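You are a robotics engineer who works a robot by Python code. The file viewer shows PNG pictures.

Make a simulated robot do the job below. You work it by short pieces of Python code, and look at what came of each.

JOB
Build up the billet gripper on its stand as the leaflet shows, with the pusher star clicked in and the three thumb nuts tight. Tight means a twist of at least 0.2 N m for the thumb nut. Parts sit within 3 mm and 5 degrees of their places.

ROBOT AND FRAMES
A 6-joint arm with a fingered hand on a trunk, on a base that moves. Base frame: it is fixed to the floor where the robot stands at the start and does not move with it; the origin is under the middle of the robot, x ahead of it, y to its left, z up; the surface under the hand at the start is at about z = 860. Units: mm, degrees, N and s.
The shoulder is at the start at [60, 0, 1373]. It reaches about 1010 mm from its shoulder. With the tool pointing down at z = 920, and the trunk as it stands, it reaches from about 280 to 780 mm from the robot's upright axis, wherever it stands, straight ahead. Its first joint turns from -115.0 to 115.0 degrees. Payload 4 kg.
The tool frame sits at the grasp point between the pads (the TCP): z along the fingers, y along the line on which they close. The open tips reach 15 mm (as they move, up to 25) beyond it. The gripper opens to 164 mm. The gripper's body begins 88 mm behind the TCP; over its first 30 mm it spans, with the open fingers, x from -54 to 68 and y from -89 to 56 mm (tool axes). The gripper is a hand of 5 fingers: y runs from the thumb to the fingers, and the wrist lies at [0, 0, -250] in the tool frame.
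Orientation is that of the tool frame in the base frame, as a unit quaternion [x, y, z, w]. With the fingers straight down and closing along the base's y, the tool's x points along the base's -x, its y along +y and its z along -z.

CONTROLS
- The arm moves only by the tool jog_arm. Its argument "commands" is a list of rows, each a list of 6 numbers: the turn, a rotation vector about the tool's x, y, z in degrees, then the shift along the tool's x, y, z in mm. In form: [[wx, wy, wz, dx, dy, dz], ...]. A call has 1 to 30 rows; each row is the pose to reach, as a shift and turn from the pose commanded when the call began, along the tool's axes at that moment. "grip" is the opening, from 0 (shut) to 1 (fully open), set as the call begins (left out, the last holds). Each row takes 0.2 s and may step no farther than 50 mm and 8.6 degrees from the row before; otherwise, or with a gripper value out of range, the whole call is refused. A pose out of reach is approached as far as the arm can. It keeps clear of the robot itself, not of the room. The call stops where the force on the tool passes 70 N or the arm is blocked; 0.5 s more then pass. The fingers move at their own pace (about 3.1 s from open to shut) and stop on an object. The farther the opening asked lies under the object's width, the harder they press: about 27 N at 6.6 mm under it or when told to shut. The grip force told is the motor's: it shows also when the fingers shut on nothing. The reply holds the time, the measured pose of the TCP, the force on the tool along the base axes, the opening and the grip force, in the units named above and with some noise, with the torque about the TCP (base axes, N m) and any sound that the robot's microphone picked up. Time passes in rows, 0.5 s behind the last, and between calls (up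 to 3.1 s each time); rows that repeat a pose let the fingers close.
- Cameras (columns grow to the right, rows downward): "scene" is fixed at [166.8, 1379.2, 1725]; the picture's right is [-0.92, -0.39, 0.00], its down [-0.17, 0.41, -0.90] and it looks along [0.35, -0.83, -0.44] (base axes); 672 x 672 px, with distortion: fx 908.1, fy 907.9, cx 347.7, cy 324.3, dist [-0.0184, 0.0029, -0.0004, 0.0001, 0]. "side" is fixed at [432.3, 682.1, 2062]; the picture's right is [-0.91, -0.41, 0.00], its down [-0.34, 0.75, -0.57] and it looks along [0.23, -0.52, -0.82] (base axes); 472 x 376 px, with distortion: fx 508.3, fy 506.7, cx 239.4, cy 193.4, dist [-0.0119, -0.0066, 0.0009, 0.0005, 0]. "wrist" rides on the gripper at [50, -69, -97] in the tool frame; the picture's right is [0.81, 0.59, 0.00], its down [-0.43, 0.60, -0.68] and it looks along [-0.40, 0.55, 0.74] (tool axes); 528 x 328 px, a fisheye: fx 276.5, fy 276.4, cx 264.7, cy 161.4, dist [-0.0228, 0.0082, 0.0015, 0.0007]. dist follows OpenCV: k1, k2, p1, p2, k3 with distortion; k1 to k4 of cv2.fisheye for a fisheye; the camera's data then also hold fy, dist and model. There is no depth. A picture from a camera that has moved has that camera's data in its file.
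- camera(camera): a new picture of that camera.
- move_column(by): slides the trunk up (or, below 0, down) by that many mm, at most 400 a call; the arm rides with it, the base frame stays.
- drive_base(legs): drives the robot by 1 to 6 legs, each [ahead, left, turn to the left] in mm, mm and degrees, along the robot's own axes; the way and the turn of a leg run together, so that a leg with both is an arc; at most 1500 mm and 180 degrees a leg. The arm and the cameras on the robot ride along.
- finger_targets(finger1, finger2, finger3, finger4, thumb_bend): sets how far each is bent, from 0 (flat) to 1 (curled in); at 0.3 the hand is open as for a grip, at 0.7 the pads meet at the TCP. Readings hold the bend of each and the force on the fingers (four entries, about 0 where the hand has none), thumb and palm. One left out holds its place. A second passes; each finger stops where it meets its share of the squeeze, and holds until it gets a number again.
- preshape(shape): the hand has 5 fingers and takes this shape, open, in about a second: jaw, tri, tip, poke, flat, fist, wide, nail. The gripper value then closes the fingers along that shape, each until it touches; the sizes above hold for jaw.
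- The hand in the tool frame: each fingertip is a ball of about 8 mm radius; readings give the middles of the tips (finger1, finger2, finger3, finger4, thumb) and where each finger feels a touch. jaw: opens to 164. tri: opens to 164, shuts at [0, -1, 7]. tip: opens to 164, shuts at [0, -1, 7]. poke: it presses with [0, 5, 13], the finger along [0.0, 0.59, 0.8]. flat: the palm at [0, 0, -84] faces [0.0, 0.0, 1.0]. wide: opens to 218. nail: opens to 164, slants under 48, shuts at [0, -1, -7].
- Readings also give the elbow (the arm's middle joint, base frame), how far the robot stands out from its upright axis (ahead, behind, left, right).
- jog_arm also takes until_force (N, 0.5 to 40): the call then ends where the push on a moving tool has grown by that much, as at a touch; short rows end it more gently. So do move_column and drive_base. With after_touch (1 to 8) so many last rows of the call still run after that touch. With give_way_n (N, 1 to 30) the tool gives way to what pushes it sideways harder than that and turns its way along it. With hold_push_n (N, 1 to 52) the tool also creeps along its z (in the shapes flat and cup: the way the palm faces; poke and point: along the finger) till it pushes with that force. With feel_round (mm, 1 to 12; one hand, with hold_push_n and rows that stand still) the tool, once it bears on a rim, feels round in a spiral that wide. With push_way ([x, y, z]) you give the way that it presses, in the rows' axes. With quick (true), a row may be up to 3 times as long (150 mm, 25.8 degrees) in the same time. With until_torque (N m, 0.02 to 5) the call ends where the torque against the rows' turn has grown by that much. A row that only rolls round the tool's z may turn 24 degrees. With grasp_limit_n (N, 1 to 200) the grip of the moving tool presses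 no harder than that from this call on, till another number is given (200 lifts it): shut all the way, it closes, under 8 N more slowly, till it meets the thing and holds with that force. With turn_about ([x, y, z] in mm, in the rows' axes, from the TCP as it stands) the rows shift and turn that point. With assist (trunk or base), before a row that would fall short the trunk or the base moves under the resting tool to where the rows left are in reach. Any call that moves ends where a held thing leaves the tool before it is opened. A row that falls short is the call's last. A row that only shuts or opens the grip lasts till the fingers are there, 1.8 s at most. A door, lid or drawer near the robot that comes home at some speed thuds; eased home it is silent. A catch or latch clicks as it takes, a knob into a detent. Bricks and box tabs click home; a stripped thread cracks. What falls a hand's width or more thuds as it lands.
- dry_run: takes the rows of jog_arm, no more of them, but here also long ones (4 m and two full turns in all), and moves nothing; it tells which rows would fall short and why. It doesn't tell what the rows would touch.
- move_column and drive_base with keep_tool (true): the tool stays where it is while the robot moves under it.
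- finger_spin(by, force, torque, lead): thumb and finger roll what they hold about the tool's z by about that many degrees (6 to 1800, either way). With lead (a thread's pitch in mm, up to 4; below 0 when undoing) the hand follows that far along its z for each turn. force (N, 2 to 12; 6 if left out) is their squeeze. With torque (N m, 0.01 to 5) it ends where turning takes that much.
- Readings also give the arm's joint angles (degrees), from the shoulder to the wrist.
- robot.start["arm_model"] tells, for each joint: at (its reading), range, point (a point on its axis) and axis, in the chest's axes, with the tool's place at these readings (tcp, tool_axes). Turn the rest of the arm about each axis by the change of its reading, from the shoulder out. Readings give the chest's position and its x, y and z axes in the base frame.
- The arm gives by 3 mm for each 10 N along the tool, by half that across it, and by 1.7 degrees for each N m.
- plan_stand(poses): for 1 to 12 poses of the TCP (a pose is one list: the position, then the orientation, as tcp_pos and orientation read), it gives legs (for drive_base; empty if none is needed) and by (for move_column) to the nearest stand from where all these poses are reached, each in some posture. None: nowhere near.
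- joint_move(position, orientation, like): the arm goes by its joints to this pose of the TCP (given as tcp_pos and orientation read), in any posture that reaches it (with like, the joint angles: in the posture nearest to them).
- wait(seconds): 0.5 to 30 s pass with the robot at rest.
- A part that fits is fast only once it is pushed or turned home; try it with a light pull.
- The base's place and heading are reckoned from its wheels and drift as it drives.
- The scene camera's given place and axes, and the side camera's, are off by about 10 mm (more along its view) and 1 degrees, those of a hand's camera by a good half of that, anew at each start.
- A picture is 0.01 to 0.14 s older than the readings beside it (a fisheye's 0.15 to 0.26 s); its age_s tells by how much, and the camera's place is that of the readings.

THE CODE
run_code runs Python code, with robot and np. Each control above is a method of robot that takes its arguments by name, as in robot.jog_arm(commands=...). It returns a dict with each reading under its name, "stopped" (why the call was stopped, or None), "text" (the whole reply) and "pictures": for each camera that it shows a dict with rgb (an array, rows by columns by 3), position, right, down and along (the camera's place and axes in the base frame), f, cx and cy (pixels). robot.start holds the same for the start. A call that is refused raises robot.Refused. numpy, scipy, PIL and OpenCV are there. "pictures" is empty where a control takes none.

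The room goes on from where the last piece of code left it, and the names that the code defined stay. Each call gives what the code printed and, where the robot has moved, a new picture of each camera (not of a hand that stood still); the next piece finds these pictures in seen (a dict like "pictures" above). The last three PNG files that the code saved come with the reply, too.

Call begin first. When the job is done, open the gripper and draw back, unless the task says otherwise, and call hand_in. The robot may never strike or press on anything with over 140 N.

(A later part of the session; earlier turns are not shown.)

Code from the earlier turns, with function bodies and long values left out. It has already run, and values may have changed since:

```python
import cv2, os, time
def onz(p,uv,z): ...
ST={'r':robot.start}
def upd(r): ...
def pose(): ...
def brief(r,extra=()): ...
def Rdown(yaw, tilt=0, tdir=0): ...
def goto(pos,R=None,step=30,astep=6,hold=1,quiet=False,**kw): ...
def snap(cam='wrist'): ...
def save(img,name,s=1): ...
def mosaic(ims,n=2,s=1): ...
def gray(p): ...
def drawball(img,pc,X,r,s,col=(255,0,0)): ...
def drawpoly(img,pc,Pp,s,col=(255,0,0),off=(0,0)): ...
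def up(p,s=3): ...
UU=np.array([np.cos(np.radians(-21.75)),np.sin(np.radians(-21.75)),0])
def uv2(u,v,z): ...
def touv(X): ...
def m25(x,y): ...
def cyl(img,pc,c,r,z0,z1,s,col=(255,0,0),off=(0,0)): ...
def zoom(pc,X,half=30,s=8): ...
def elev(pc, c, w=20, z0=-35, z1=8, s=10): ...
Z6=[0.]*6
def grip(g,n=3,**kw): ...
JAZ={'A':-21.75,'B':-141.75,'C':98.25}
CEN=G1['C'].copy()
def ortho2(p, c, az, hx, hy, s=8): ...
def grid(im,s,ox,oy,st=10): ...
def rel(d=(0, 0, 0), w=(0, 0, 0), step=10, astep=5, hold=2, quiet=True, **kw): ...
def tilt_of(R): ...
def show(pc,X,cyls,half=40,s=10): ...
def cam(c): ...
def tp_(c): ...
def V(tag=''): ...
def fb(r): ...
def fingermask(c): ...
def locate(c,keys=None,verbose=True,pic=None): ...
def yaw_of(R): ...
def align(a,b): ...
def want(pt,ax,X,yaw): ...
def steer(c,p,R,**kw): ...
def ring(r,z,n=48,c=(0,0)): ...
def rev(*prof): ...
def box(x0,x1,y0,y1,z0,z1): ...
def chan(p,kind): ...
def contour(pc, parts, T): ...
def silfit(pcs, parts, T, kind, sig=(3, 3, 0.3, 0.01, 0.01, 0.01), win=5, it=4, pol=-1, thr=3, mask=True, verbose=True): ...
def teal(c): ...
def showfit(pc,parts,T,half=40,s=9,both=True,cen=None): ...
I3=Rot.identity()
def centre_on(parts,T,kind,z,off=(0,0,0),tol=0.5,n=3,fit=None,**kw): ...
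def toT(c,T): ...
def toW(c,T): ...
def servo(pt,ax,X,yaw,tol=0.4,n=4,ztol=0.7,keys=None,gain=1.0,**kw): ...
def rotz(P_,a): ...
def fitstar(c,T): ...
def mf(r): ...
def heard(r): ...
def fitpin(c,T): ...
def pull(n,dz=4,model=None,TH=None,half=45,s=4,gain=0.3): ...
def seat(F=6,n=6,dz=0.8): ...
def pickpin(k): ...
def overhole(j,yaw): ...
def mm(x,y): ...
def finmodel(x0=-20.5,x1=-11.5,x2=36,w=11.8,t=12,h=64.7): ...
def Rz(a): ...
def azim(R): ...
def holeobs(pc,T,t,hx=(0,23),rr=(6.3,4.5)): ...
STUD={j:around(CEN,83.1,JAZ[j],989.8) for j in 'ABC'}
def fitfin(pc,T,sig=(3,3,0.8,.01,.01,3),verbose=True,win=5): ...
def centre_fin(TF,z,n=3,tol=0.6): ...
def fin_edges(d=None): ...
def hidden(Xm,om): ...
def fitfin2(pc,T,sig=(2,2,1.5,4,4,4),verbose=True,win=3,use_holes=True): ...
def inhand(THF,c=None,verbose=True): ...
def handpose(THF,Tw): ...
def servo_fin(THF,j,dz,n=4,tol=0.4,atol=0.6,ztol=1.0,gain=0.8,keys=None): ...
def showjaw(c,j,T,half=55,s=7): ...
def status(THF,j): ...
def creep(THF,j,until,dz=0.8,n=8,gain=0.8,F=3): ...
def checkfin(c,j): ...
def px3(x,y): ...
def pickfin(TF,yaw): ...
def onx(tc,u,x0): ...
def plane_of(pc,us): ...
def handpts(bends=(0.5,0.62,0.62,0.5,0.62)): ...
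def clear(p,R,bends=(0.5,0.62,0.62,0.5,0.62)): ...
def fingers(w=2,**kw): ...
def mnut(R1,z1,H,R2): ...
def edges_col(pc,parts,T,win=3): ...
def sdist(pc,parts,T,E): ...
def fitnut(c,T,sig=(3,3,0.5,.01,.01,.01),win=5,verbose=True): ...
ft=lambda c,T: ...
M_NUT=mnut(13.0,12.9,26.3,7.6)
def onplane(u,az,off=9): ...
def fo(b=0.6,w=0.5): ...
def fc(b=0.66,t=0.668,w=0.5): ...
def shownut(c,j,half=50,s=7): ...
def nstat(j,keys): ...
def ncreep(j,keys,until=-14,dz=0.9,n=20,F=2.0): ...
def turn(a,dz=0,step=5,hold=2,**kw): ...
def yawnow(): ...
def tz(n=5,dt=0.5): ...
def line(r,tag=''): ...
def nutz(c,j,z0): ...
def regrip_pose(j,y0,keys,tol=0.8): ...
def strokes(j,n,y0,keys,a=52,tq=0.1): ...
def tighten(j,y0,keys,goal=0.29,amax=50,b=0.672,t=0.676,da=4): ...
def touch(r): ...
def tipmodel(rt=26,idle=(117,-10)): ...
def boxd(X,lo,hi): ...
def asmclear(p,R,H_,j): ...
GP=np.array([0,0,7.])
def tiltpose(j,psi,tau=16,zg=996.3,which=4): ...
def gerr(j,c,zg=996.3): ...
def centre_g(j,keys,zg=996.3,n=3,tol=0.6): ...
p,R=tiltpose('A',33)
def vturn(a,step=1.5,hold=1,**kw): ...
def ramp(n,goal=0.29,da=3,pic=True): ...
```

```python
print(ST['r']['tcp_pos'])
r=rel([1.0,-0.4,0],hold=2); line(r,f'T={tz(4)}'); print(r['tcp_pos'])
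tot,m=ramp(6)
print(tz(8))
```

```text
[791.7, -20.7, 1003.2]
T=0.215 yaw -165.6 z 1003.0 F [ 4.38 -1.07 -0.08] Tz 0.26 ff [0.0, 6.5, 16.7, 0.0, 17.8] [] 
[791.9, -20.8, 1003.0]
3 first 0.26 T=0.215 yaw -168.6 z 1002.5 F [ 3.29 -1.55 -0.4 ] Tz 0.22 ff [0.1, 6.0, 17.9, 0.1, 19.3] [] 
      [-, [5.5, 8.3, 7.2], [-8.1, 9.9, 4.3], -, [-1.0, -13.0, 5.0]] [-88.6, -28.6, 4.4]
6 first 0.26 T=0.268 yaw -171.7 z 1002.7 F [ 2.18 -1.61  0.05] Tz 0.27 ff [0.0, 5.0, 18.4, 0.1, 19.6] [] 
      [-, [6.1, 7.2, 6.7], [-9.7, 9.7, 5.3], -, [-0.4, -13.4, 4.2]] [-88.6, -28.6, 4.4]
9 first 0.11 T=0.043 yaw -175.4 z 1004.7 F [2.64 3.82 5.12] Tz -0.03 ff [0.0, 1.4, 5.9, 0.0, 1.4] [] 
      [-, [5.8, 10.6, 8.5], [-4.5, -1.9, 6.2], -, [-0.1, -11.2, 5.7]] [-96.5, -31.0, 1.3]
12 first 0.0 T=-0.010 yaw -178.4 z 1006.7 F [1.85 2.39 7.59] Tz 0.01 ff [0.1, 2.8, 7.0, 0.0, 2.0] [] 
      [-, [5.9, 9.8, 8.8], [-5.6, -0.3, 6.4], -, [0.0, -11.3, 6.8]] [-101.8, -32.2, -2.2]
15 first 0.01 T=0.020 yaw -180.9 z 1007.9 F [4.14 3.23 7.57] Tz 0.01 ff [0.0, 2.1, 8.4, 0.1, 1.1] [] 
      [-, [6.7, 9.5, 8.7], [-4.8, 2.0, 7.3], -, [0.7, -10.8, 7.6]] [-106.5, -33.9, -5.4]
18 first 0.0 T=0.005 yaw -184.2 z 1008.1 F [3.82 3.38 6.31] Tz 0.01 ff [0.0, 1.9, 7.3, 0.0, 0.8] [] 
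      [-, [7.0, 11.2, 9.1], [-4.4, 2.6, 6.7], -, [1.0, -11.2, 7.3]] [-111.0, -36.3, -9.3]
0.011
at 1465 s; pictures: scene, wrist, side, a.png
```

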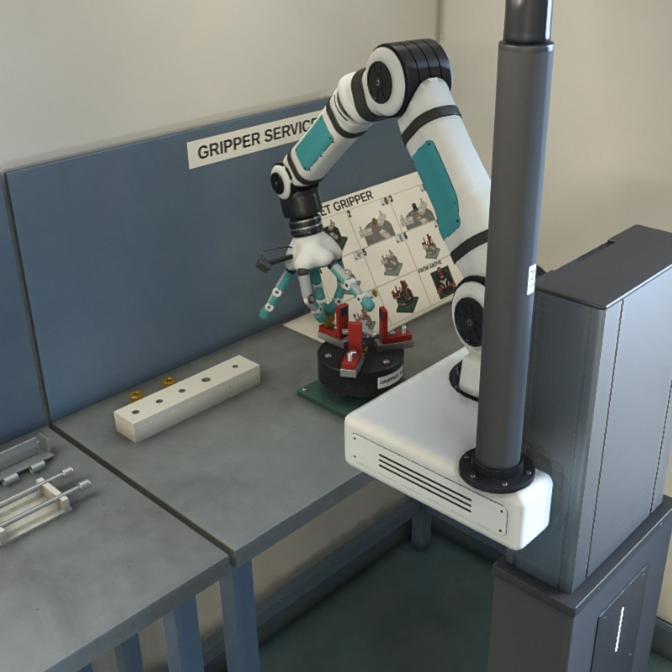

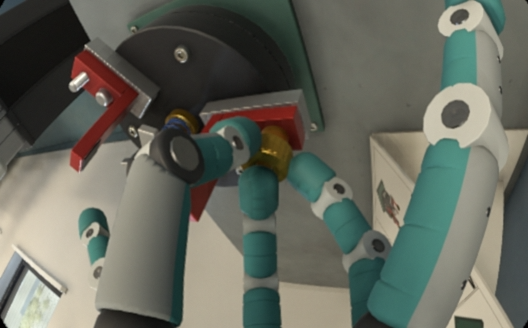

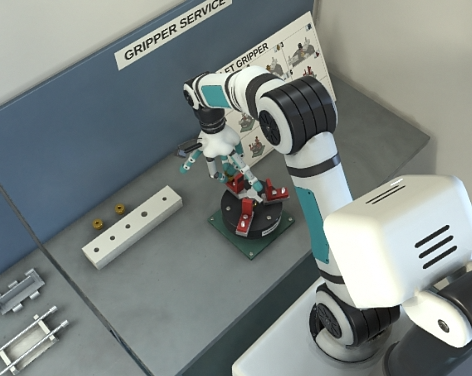

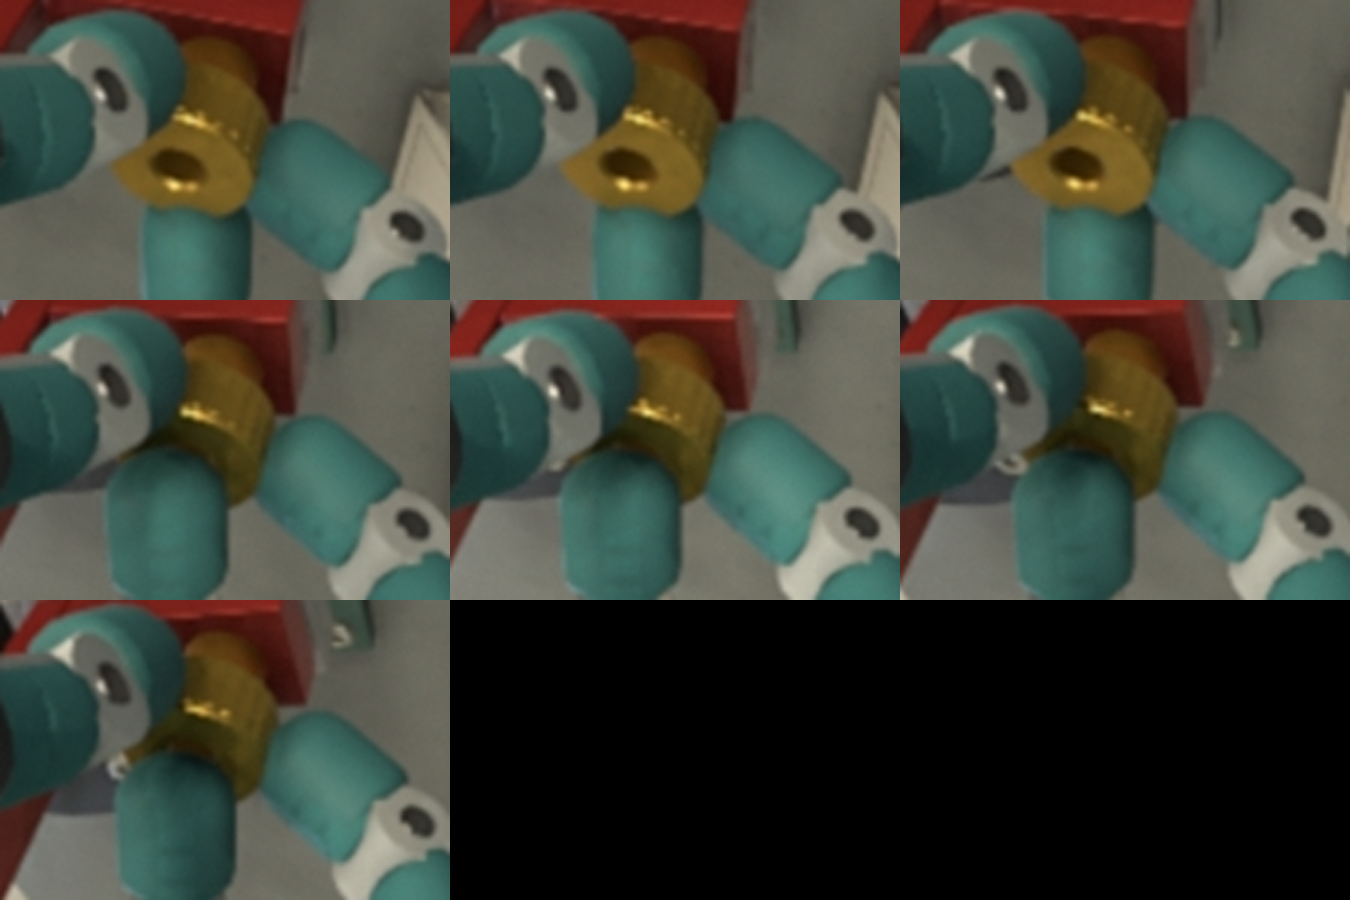

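```python
r=grip(0.22,n=6); fb(r)
p,R=tiltpose('A',33,zg=993.8)
r=goto(p+[0,0,4],R,astep=4,step=5,until_force=3,quiet=True)
c=centre_g('A',['SA','SC'],993.8)
print('zero',tz(5))
r=grip(0.165,n=5); r=grip(0.118,n=8); line(r); print(touch(r),r['fingertips'][3])
def ramp(n,goal=0.29,da=3,pic=True):
    pics=[V()]; tot=0; best=0
    for k in range(n):
        r=vturn(da); tot+=da; t_=r['ft_torque'][2]; m=tz(4); r=ST['r']; line(r,f'{tot} first {t_} T={m:.3f}'); print('     ',touch(r),r['fingertips'][3]); pics.append(V()); best=max(best,m)
        if m>goal or heard(r) or r['stopped'] or m<best-0.08: break
        F=mf(r)
        if np.linalg.norm(F[:2])>5: r=rel(np.r_[F[:2]*0.12,0],hold=1)
    if pic: save(mosaic([cv2.resize(p['rgb'][115:215,200:350],None,fx=3,fy=3,interpolation=cv2.INTER_CUBIC) for p in pics],3),'a.png')
    return tot,m
tot,m=ramp(11); print(tz(8))
```

```text
w 36.8 ff [0.0, 0.0, 0.0, 0.1, 0.0, 0.0] tips [[14.9, 20.6, 6.3], [-16.1, 20.6, 7.1], [-0.7, -26.1, 6.6]] ['mean force: [1.04, 1.73, 1.44]'] None
no landmarks
  g err [2.32 3.34 1.67]
  g err [-0.16 -0.22 -0.65]
zero -0.008
 yaw -151.5 z 1001.5 F [-0.57 -1.36 -0.01] Tz 0.03 ff [0.0, 6.2, 6.4, 0.0, 9.6] [] 
[-, [8.0, 8.9, 8.6], [-8.1, 10.2, 6.7], -, [0.1, -13.7, 5.5]] [-88.7, -28.6, 4.5]
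3 first 0.02 T=0.030 yaw -154.3 z 1000.6 F [-0.16 -2.72 -0.37] Tz 0.02 ff [0.0, 6.3, 7.4, 0.0, 10.0] [] 
      [-, [9.5, 10.4, 7.2], [-9.0, 9.8, 5.9], -, [0.4, -13.7, 5.7]] [-88.7, -28.6, 4.5]
6 first 0.07 T=0.058 yaw -157.3 z 998.8 F [ 0.86 -2.88 -0.24] Tz 0.07 ff [0.1, 6.0, 8.3, 0.0, 9.5] [] 
      [-, [8.7, 9.2, 7.6], [-9.4, 10.2, 5.2], -, [-1.8, -12.5, 5.7]] [-88.7, -28.6, 4.5]
9 first 0.06 T=0.085 yaw -160.3 z 1000.2 F [ 2.92 -2.33 -0.3 ] Tz 0.1 ff [0.0, 5.1, 9.8, 0.1, 10.1] [] 
      [-, [8.5, 9.0, 6.9], [-9.4, 10.0, 6.4], -, [-1.9, -11.9, 6.6]] [-88.7, -28.6, 4.5]
12 first 0.11 T=0.110 yaw -163.0 z 1000.6 F [ 2.59 -2.41 -0.28] Tz 0.16 ff [0.0, 4.1, 10.3, 0.0, 9.7] [] 
      [-, [7.9, 9.4, 7.2], [-8.4, 10.0, 6.1], -, [-0.1, -11.8, 6.5]] [-88.7, -28.6, 4.5]
15 first 0.14 T=0.120 yaw -166.0 z 1001.6 F [ 2.35 -1.69  0.17] Tz 0.12 ff [0.0, 2.6, 9.5, 0.0, 9.3] [] 
      [-, [7.4, 8.4, 7.3], [-8.5, 10.4, 6.2], -, [-0.7, -12.2, 6.8]] [-88.7, -28.6, 4.5]
18 first 0.15 T=0.133 yaw -169.3 z 1001.6 F [ 1.53 -2.72  0.06] Tz 0.16 ff [0.1, 3.0, 10.4, 0.0, 9.9] [] 
      [-, [7.4, 10.2, 7.9], [-8.2, 11.7, 6.2], -, [0.1, -12.5, 4.8]] [-88.7, -28.6, 4.5]
21 first 0.05 T=-0.020 yaw -172.3 z 1001.6 F [-2.56 -0.1  -0.03] Tz -0.05 ff [0.0, 7.8, 11.6, 0.0, 9.3] [] 
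      [-, [8.2, 10.4, 6.5], [-9.6, 9.0, 5.1], -, [-1.1, -11.1, 4.8]] [-88.7, -28.6, 4.5]
-0.05
at 1503 s; pictures: scene, wrist, side, a.png
```

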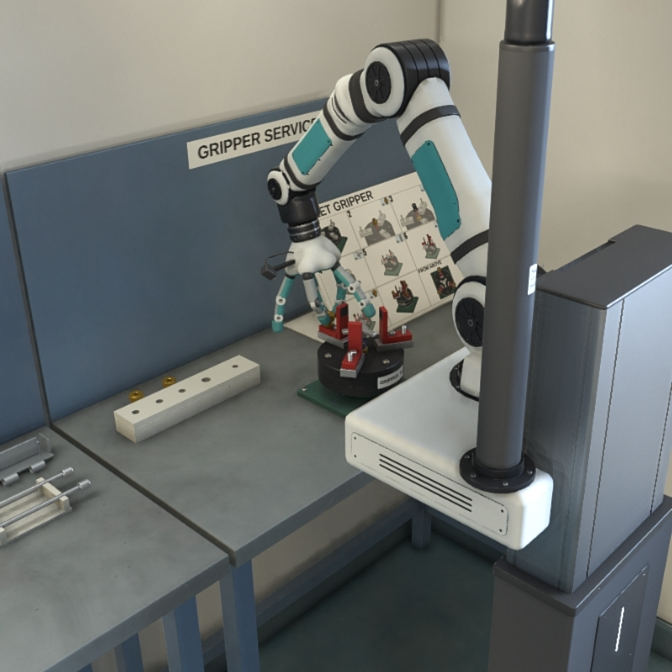

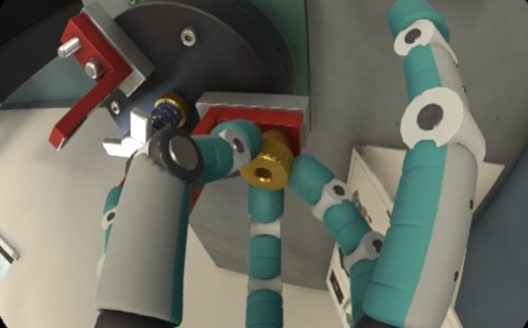

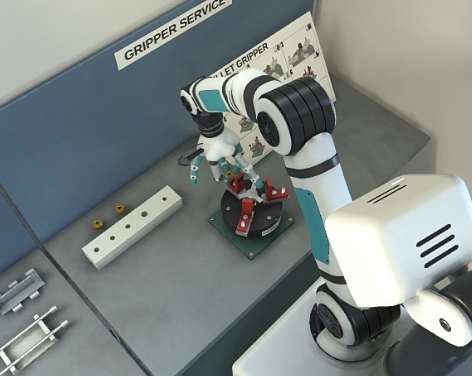

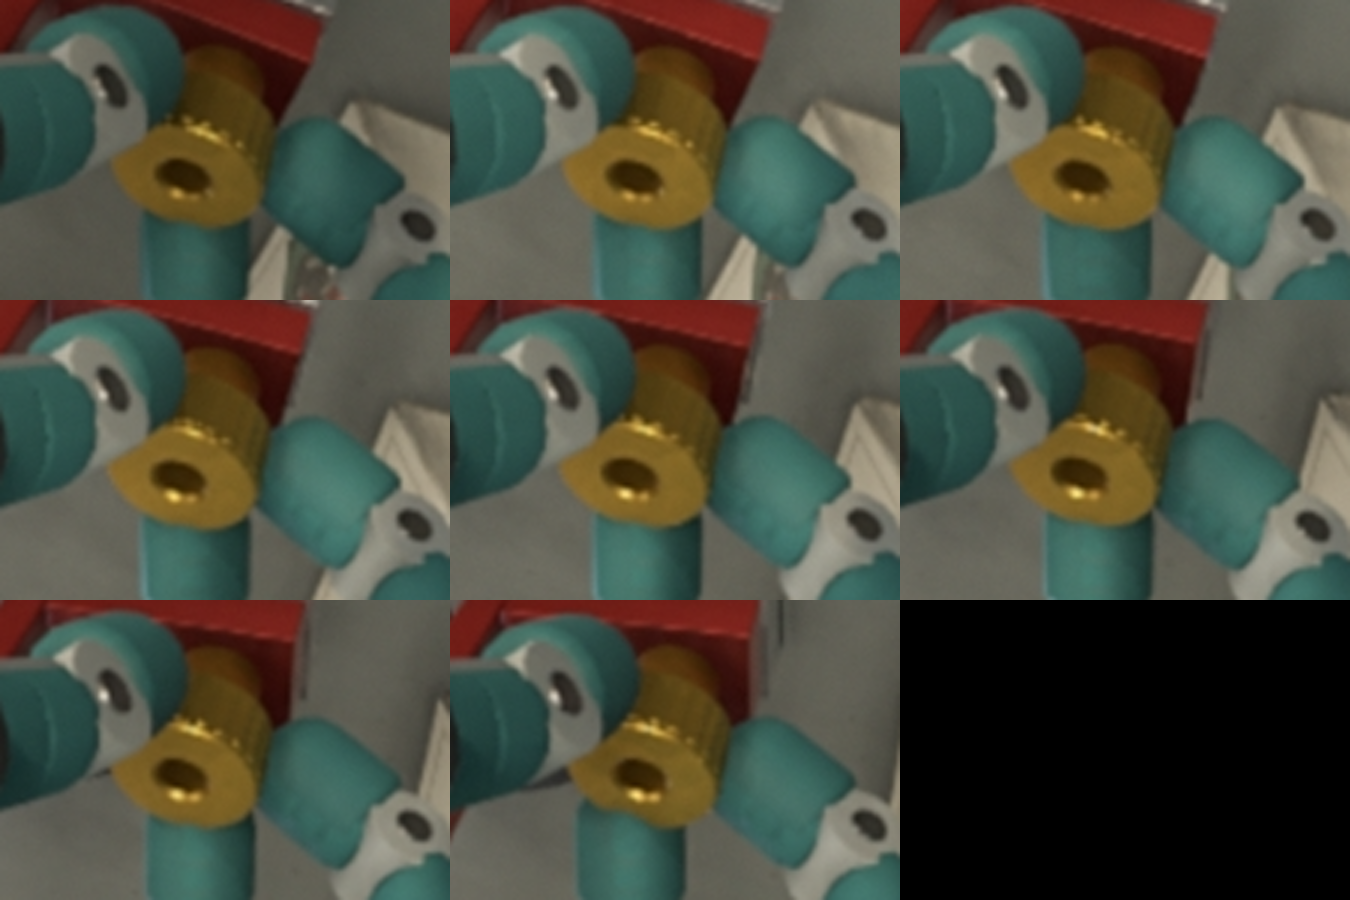

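```python
def hardgrip(j,keys,zg=994.0,psi=33,which=4):
    r=grip(0.22,n=6)
    p,R=tiltpose(j,psi,zg=zg,which=which)
    r=goto(p,R,astep=4,step=5,until_force=3,quiet=True,hold=2)
    c=centre_g(j,keys,zg); print('zero',tz(5))
    for g in (0.17,0.15,0.135,0.118,0.10,0.08):
        r=grip(g,n=6); line(r,f'g={g} motor {r["finger_force"]}')
        if r['finger forces'][4]>23: break
    print(touch(r),r['fingertips'][0],r['fingertips'][3]); return r
r=hardgrip('A',['SA','SC'])
if r['finger forces'][4]>18:
    tot,m=ramp(11); print(tz(8))
```

```text
g err [ 0.66 -1.59  0.56]
  g err [-0.17 -0.37  0.24]
zero -0.012
g=0.17 motor 0.1 yaw -151.5 z 1001.4 F [-0.2   0.17 -0.09] Tz -0.01 ff [0.0, 0.0, 0.1, 0.0, 0.1] [] 
g=0.15 motor 0.0 yaw -151.5 z 1001.4 F [ 0.09  0.1  -0.03] Tz 0.01 ff [0.1, 0.2, 0.0, 0.1, 0.1] [] 
g=0.135 motor 0.1 yaw -151.5 z 1001.1 F [ 0.09 -0.05 -0.43] Tz -0.03 ff [0.1, 1.4, 0.5, 0.0, 1.0] [] 
g=0.118 motor 10.4 yaw -151.6 z 1000.8 F [ 0.37 -0.24  0.12] Tz -0.03 ff [0.0, 5.5, 4.6, 0.0, 7.5] [] 
g=0.1 motor 17.3 yaw -151.6 z 1000.0 F [-0.19 -1.08  0.01] Tz 0.02 ff [0.0, 10.6, 8.3, 0.0, 15.1] [] 
g=0.08 motor 27.3 yaw -151.6 z 999.9 F [ 0.73 -1.67 -0.01] Tz 0.05 ff [0.0, 15.2, 13.1, 0.0, 23.1] [] 
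[-, [9.3, 10.4, 6.7], [-6.5, 9.8, 6.2], -, [1.0, -13.0, 5.7]] [93.7, -30.4, 3.3] [-89.4, -29.7, 5.5]
3 first -0.01 T=0.030 yaw -154.5 z 999.9 F [-0.81 -3.36  0.25] Tz 0.05 ff [0.1, 14.3, 15.2, 0.0, 23.2] [] 
      [-, [8.1, 9.5, 6.4], [-7.9, 9.8, 6.3], -, [-1.6, -13.6, 5.2]] [-89.4, -29.7, 5.5]
6 first 0.03 T=0.037 yaw -157.1 z 999.8 F [ 1.86 -2.68 -0.29] Tz 0.04 ff [0.0, 13.9, 15.6, 0.0, 22.9] [] 
      [-, [8.2, 8.8, 5.4], [-8.4, 10.8, 6.0], -, [-0.8, -12.5, 5.3]] [-89.4, -29.7, 5.5]
9 first 0.05 T=0.070 yaw -160.3 z 999.0 F [ 4.02 -2.18 -2.16] Tz 0.11 ff [0.0, 11.6, 17.6, 0.1, 22.5] [] 
      [-, [6.9, 9.1, 5.9], [-8.5, 10.0, 6.3], -, [-0.8, -13.6, 4.9]] [-89.4, -29.7, 5.5]
12 first 0.13 T=0.152 yaw -163.2 z 999.4 F [ 4.1  -2.12 -0.37] Tz 0.15 ff [0.0, 11.0, 19.2, 0.0, 22.8] [] 
      [-, [5.9, 7.6, 6.5], [-8.9, 10.0, 7.0], -, [-0.6, -11.8, 4.5]] [-89.4, -29.7, 5.5]
15 first 0.16 T=0.177 yaw -166.1 z 999.6 F [ 5.96 -1.4  -0.95] Tz 0.2 ff [0.1, 11.2, 20.6, 0.0, 24.4] [] 
      [-, [6.9, 7.8, 6.0], [-9.0, 10.3, 5.6], -, [-1.1, -12.8, 4.8]] [-89.4, -29.7, 5.5]
18 first 0.25 T=0.232 yaw -168.9 z 1000.1 F [ 3.38 -1.16 -0.21] Tz 0.21 ff [0.0, 7.9, 23.0, 0.0, 25.0] [] 
      [-, [6.5, 8.2, 5.7], [-9.2, 9.7, 6.5], -, [-1.0, -12.2, 4.9]] [-89.4, -29.7, 5.5]
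21 first 0.24 T=0.235 yaw -171.9 z 1000.1 F [ 4.63 -2.96 -0.23] Tz 0.24 ff [0.0, 7.7, 23.9, 0.1, 24.9] [] 
      [-, [5.6, 7.8, 5.6], [-9.1, 10.1, 5.9], -, [-1.2, -11.9, 5.3]] [-89.4, -29.7, 5.5]
24 first 0.24 T=0.242 yaw -175.0 z 1000.1 F [ 1.8  -2.41 -0.18] Tz 0.26 ff [0.1, 6.4, 24.1, 0.1, 24.9] [] 
      [-, [5.8, 7.5, 6.3], [-9.0, 10.3, 6.3], -, [-0.8, -11.6, 4.9]] [-89.4, -29.7, 5.5]
27 first 0.27 T=0.245 yaw -177.8 z 1000.2 F [ 3.08 -2.09 -0.35] Tz 0.23 ff [0.1, 6.6, 24.4, 0.1, 25.5] [] 
      [-, [5.7, 8.3, 6.3], [-9.6, 10.4, 5.9], -, [-0.7, -12.0, 5.1]] [-89.4, -29.7, 5.5]
30 first 0.27 T=0.270 yaw -181.0 z 999.9 F [ 3.19 -2.2  -0.37] Tz 0.27 ff [0.1, 6.6, 24.4, 0.0, 25.9] [] 
      [-, [5.7, 8.4, 6.0], [-9.6, 9.6, 6.0], -, [-0.6, -12.6, 4.7]] [-89.4, -29.7, 5.5]
33 first 0.27 T=0.283 yaw -183.8 z 999.8 F [ 2.58 -2.09 -0.26] Tz 0.28 ff [0.1, 6.6, 24.5, 0.1, 25.5] [] 
      [-, [6.7, 8.8, 7.2], [-8.8, 9.8, 5.4], -, [-1.1, -12.2, 4.6]] [-89.4, -29.7, 5.5]
0.271
at 1555 s; pictures: scene, wrist, side, a.png
```

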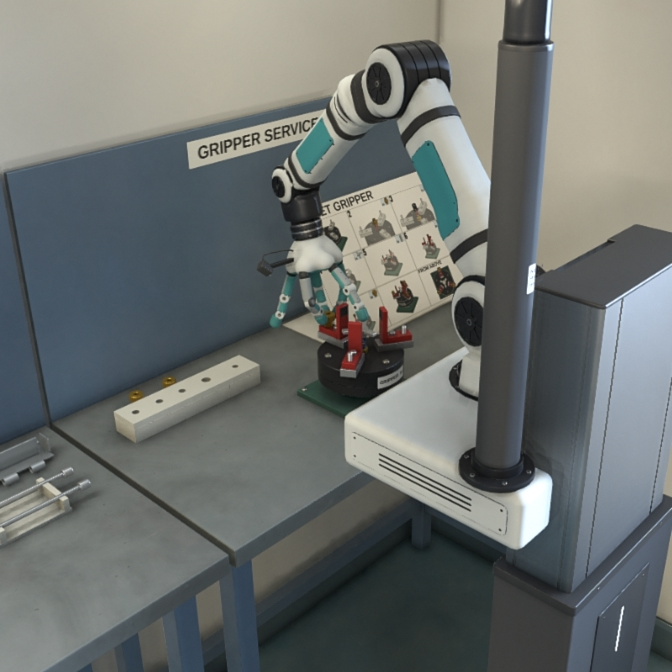

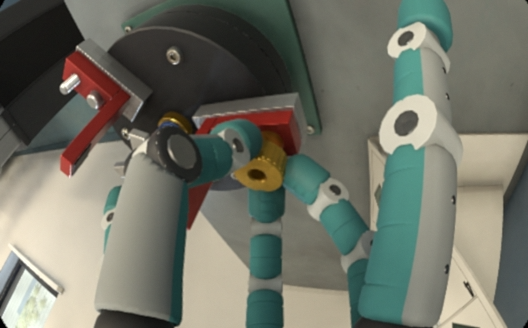

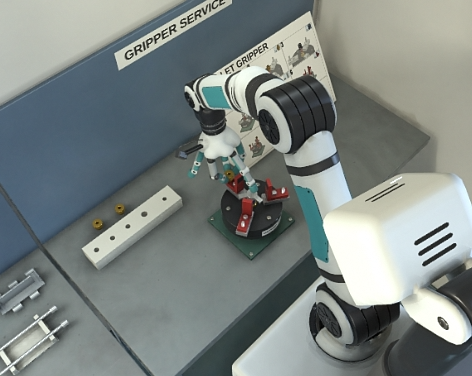

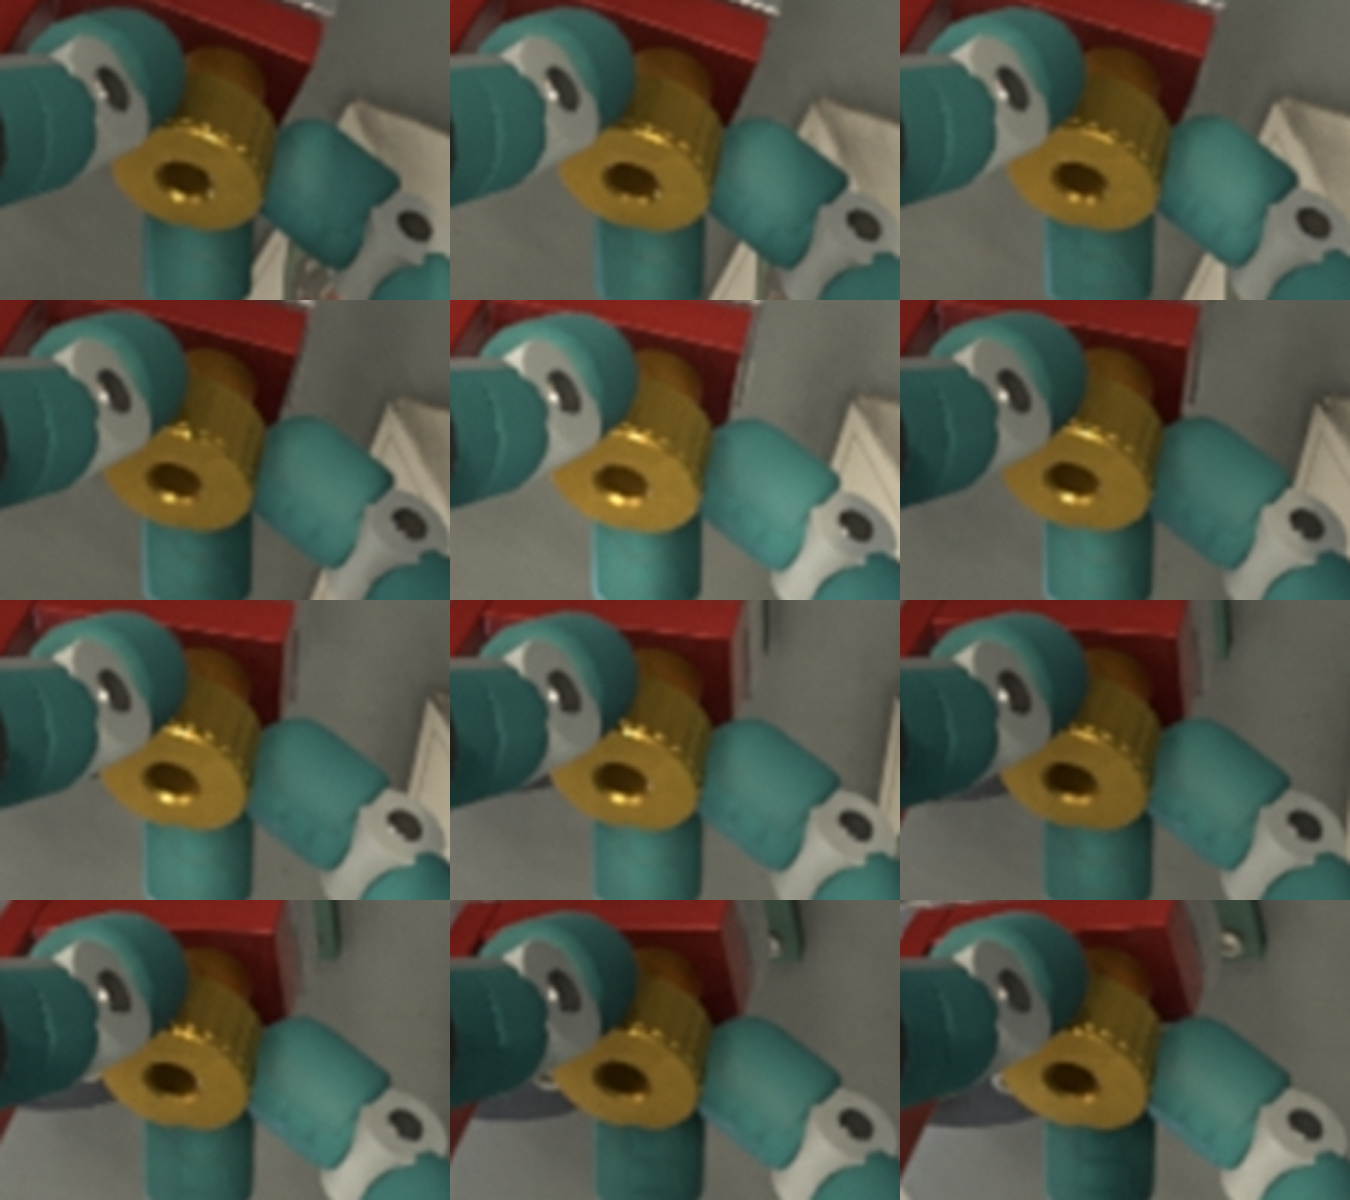

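```python
tot,m=ramp(3,goal=0.305); TQ={'A':tz(10)}; print(TQ)
r=grip(0.22,n=7); fb(r)
r=rel([0,0,85],step=6,until_force=4); brief(r)
r=goto(uv2(760,400,1090),Rdown(-150),astep=4)
c=locate(V(),keys=['SA','SB','SC','P0','P1']); T=nutz(c,'A',975); print(T[0])
s=snap('scene'); im,off=zoom(s,STUD['A']+[0,0,0],30,14); save(im,'b.png')
```

```text
3 first 0.29 T=0.298 yaw -187.0 z 999.8 F [ 1.77 -1.87  0.14] Tz 0.29 ff [0.0, 6.2, 24.2, 0.0, 25.3] [] 
      [-, [6.3, 8.9, 6.3], [-9.0, 10.2, 6.4], -, [-0.9, -11.5, 5.5]] [-89.4, -29.7, 5.5]
6 first 0.28 T=0.298 yaw -189.8 z 1000.0 F [ 1.27 -2.45 -0.23] Tz 0.28 ff [0.1, 6.2, 24.4, 0.0, 24.8] [] 
      [-, [6.1, 9.1, 6.2], [-8.2, 11.7, 6.1], -, [-1.2, -12.3, 5.3]] [-89.4, -29.7, 5.5]
9 first 0.3 T=0.292 yaw -193.0 z 999.9 F [ 1.28 -2.14  0.07] Tz 0.26 ff [0.1, 6.5, 24.0, 0.0, 25.8] [] 
      [-, [5.2, 9.2, 5.1], [-7.4, 11.2, 5.8], -, [-0.6, -12.0, 5.0]] [-89.4, -29.7, 5.5]
{'A': 0.286}
   w 35.6 ff [0.1, 0.1, 0.1, 0.0, 0.0, 0.0] tips [[14.6, 21.1, 6.3], [-15.0, 20.8, 7.0], [-0.1, -26.2, 7.3]] ['mean force: [0.15, -0.62, -0.67]'] None
t=1575.6 pos=[791.5, -21.7, 1085.2] q=[0.984, -0.11, -0.127, -0.055] F=[0.9, -0.9, 0.3] T=[0.0, 0.02, 0.0] w=35.6 ff=0.0 stop=None mean force: [0.21, 0.11, -0.28] | joints allow a turn about the tool's z of: [100.0, -240.0]
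t=1578.7 pos=[854.3, 91.1, 1089.8] q=[0.966, 0.258, 0.001, 0.001] F=[0.2, -0.3, 0.0] T=[0.02, -0.02, 0.0] w=35.6 ff=0.1 stop=None joints allow a turn about the tool's z of: [130.0, -210.0]
loc ['SA', 'P0'] corr [-0.59 -0.48  0.14 -0.06  0.07 -0.01] res 0.1 P [ 853.15   90.14 1090.61] tilt [0.1 0.1] yaw -150.09
[788.38 -20.82 975.06]
at 1579 s; pictures: scene, wrist, side, a.png, b.png
```

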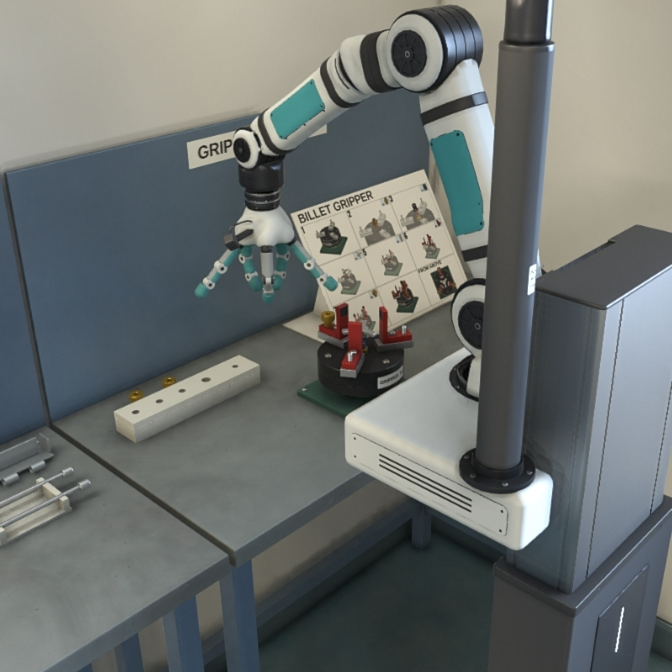

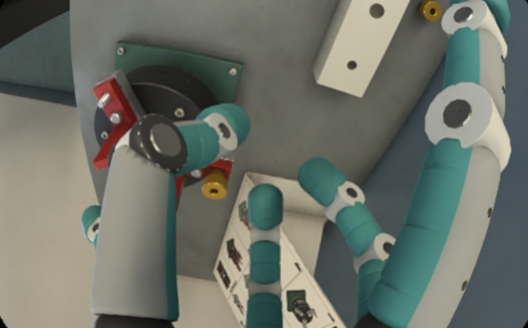

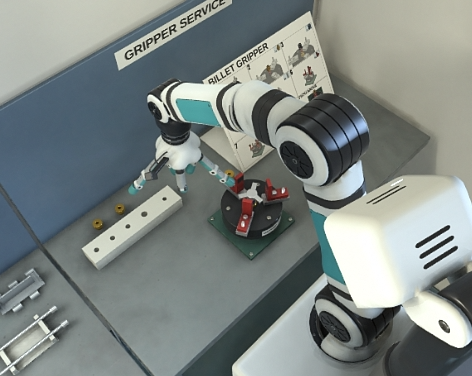

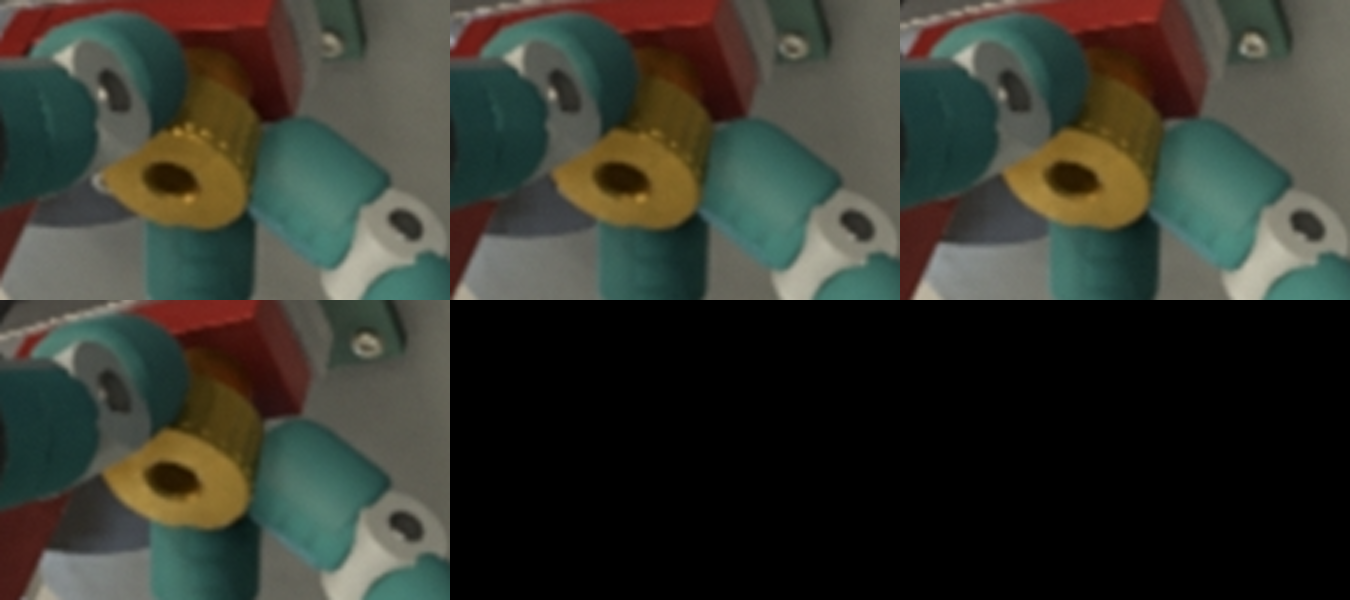

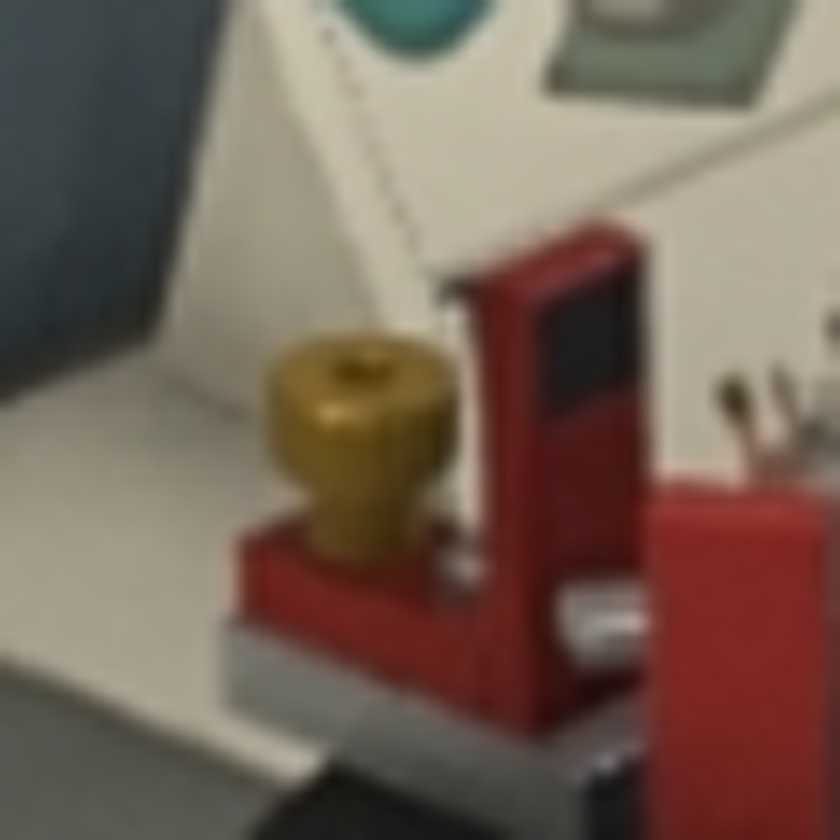

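```python
s=snap('scene'); sd=snap('side')
for z in (900,930,960,990):
    print(z,'scene',touv(onz(s,np.array([350,418]),z)).round(),touv(onz(s,np.array([467,350]),z)).round(),'side',touv(onz(sd,np.array([234,366]),z)).round(),touv(onz(sd,np.array([310,308]),z)).round())
r=goto(uv2(780,500,1030),Rdown(-183.75),quiet=True)
upd(robot.jog_arm(commands=[Z6],grasp_limit_n=30))
r=fingers(3,finger1=0.58,finger2=0.55,finger3=0.55,thumb_bend=0.55,finger4=1.0)
for k in range(2): r=fingers(2,finger1=0.58,finger4=1.0)
r=fo(0.595,1); print(r['bend'],r['fingertips'])
NB=np.array([1052.0,129.7,860.4]); NC=np.array([1081.0,196.1,860.4])
r=goto(NB-UU*25+[0,0,110],Rdown(-183.75),step=15,hold=2)
c=V(); TN=fitnut(c,(NB,I3),win=7); print(touv(TN[0])); save(up(c,2),'a.png')
```

```text
900 scene [567. 401. 900.] [578.  63. 900.] side [394. 575. 900.] [367. 348. 900.]
930 scene [533. 435. 930.] [544. 110. 930.] side [387. 581. 930.] [361. 360. 930.]
960 scene [500. 469. 960.] [511. 156. 960.] side [381. 586. 960.] [356. 371. 960.]
990 scene [466. 504. 990.] [477. 203. 990.] side [375. 592. 990.] [350. 383. 990.]
[0.57, 0.59, 0.59, 1.0, 0.59] [[34.4, -10.9, 7.1], [18.8, 24.9, 7.3], [-17.6, 24.9, 6.5], [20.0, 7.3, -45.9], [-1.0, -31.0, 7.3]]
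t=1596.3 pos=[1028.9, 138.9, 971.7] q=[0.999, -0.036, -0.001, -0.003] F=[-0.5, 0.0, 0.4] T=[0.02, 0.0, -0.02] w=24.3 ff=0.0 stop=None mean force: [0.72, -0.01, 0.38] | joints allow a turn about the tool's z of: [90.0, -250.0]
  nut [1053.35  129.11  860.85] up [-0. -0.] n 51 med -0.3 mad 0.36
[930.52 510.24 860.85]
at 1596 s; pictures: scene, wrist, side, a.png
```

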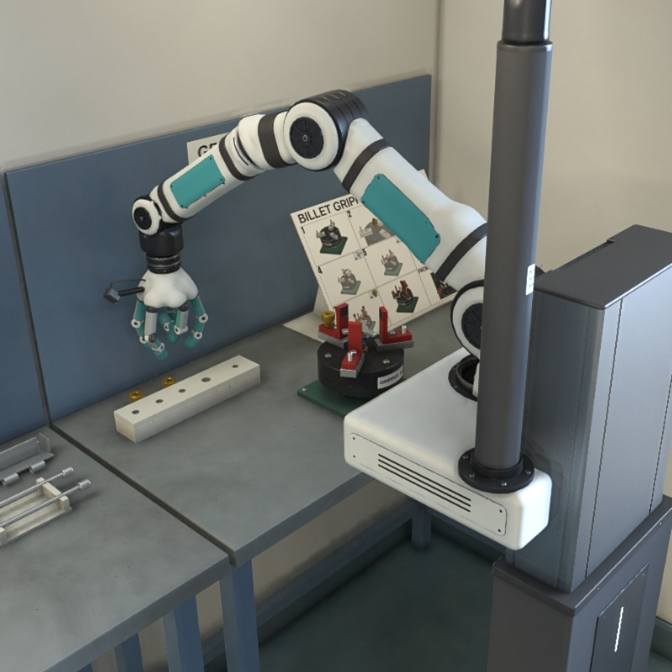

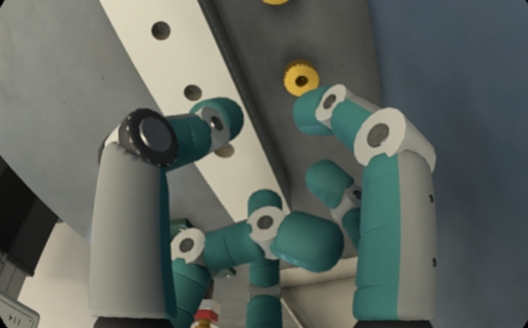

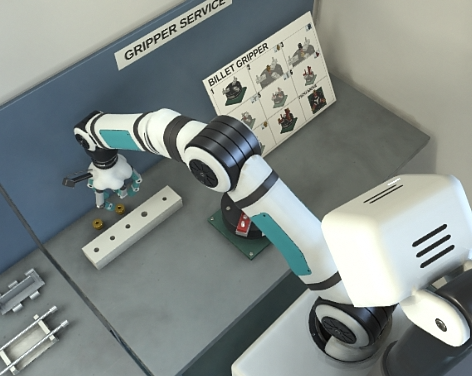

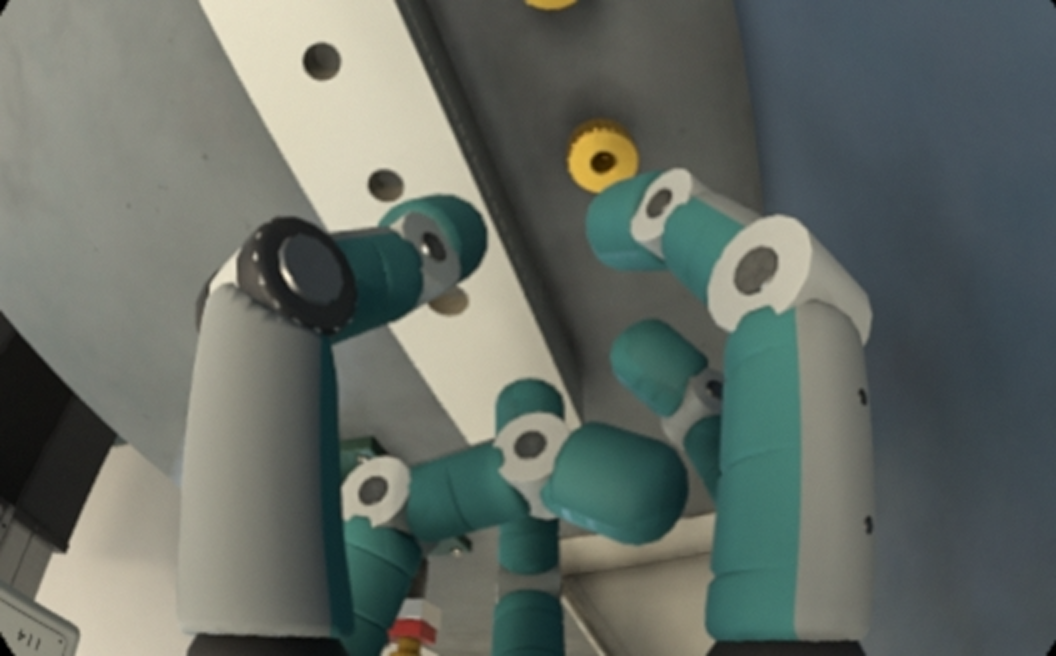

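```python
def picknut(TN,yaw):
    r=goto(np.r_[TN[0][:2],935],Rdown(yaw),step=6,hold=2,until_force=3,quiet=True)
    if r['stopped']: return None
    c,TN=centre_on(M_NUT,TN,'brass',910,fit=ft,n=1)
    if ST['r']['stopped']: return None
    c,TN=centre_on(M_NUT,TN,'brass',888.3,fit=ft,n=4,tol=0.6)
    if ST['r']['stopped']: return None
    c0=c; fb(ST['r'])
    T0=fitnut(c0,(np.r_[TN[0][:2],860.4],I3),sig=(3,3,0.01,.01,.01,.01)); TH0=toT(c0,T0); print('before',TH0[0])
    r=fo(0.63); r=fc(0.648,0.648); r=fc(); fb(r); ca=V()
    r=rel([0,0,25],step=3); fb(r); cb=V()
    T=fitnut(cb,toW(cb,TH0),sig=(1,1,0.3,5,5,.01),verbose=False); TH=toT(cb,T); print('after',TH[0],(TH[1].apply([0,0,-1])[:2]*57.3).round(1))
    save(np.hstack([zoom(k,k['P']+k['RT'].apply([0,0,10]),42,6)[0] for k in (c0,ca,cb)]),'a.png')
    return TH0,TH,c0
res=picknut(TN,-183.75)
```

```text
nut [1053.07  128.5   860.31] up [ 0. -0.] n 64 med 0.04 mad 0.32
  err [  0.09  -1.35 -24.56] P [1052.98  129.85  934.56]
  nut [1053.94  129.54  860.1 ] up [0. 0.] n 65 med 0.01 mad 0.27
  err [0.68 0.91 0.72] P [1053.26  128.63  909.28]
  nut [1053.9   129.53  860.14] up [0. 0.] n 66 med 0.02 mad 0.27
  err [  0.64   0.9  -20.98] P [1053.26  128.63  909.28]
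  nut [1053.44  129.81  860.8 ] up [0. 0.] n 83 med -0.01 mad 0.49
  err [-0.48  0.67  0.17] P [1053.92  129.14  888.13]
  nut [1054.04  129.72  861.1 ] up [0. 0.] n 84 med -0.12 mad 0.27
  err [ 0.5   0.17 -0.02] P [1053.55  129.55  888.32]
   w 24.3 ff [0.1, 0.0, 0.1, 0.0, 0.1, 0.0] tips [[18.8, 24.9, 7.3], [-17.6, 24.9, 6.5], [-1.0, -31.0, 7.3]] ['mean force: [0.1, 0.43, 0.12]'] None
  nut [1053.64  129.24  860.4 ] up [0. 0.] n 82 med -0.28 mad 0.29
before [ 0.    0.21 27.92]
   w 19.3 ff [0.0, 8.3, 7.2, 0.1, 12.3, 0.0] tips [[10.7, 14.8, 7.9], [-11.4, 14.2, 7.2], [1.2, -18.2, 6.1]] ['mean force: [-0.03, -0.15, 0.77]', 'touch: [-, [7.8, 10.5, 6.4], [-7.7, 9.5, 7.0], -, [0.8, -12.7, 5.9]]'] None
   w 19.3 ff [0.0, 8.1, 7.0, 0.1, 12.3, 0.0] tips [[10.7, 14.8, 7.9], [-11.4, 14.2, 7.2], [1.2, -18.2, 6.1]] ['mean force: [-0.17, 0.13, -0.87]', 'touch: [-, [8.3, 9.3, 7.3], [-8.1, 9.6, 6.8], -, [1.0, -12.7, 5.6]]'] None
after [-0.15 -1.37 28.18] [-0.7 -2.8]
at 1611 s; pictures: scene, wrist, side, a.png
```

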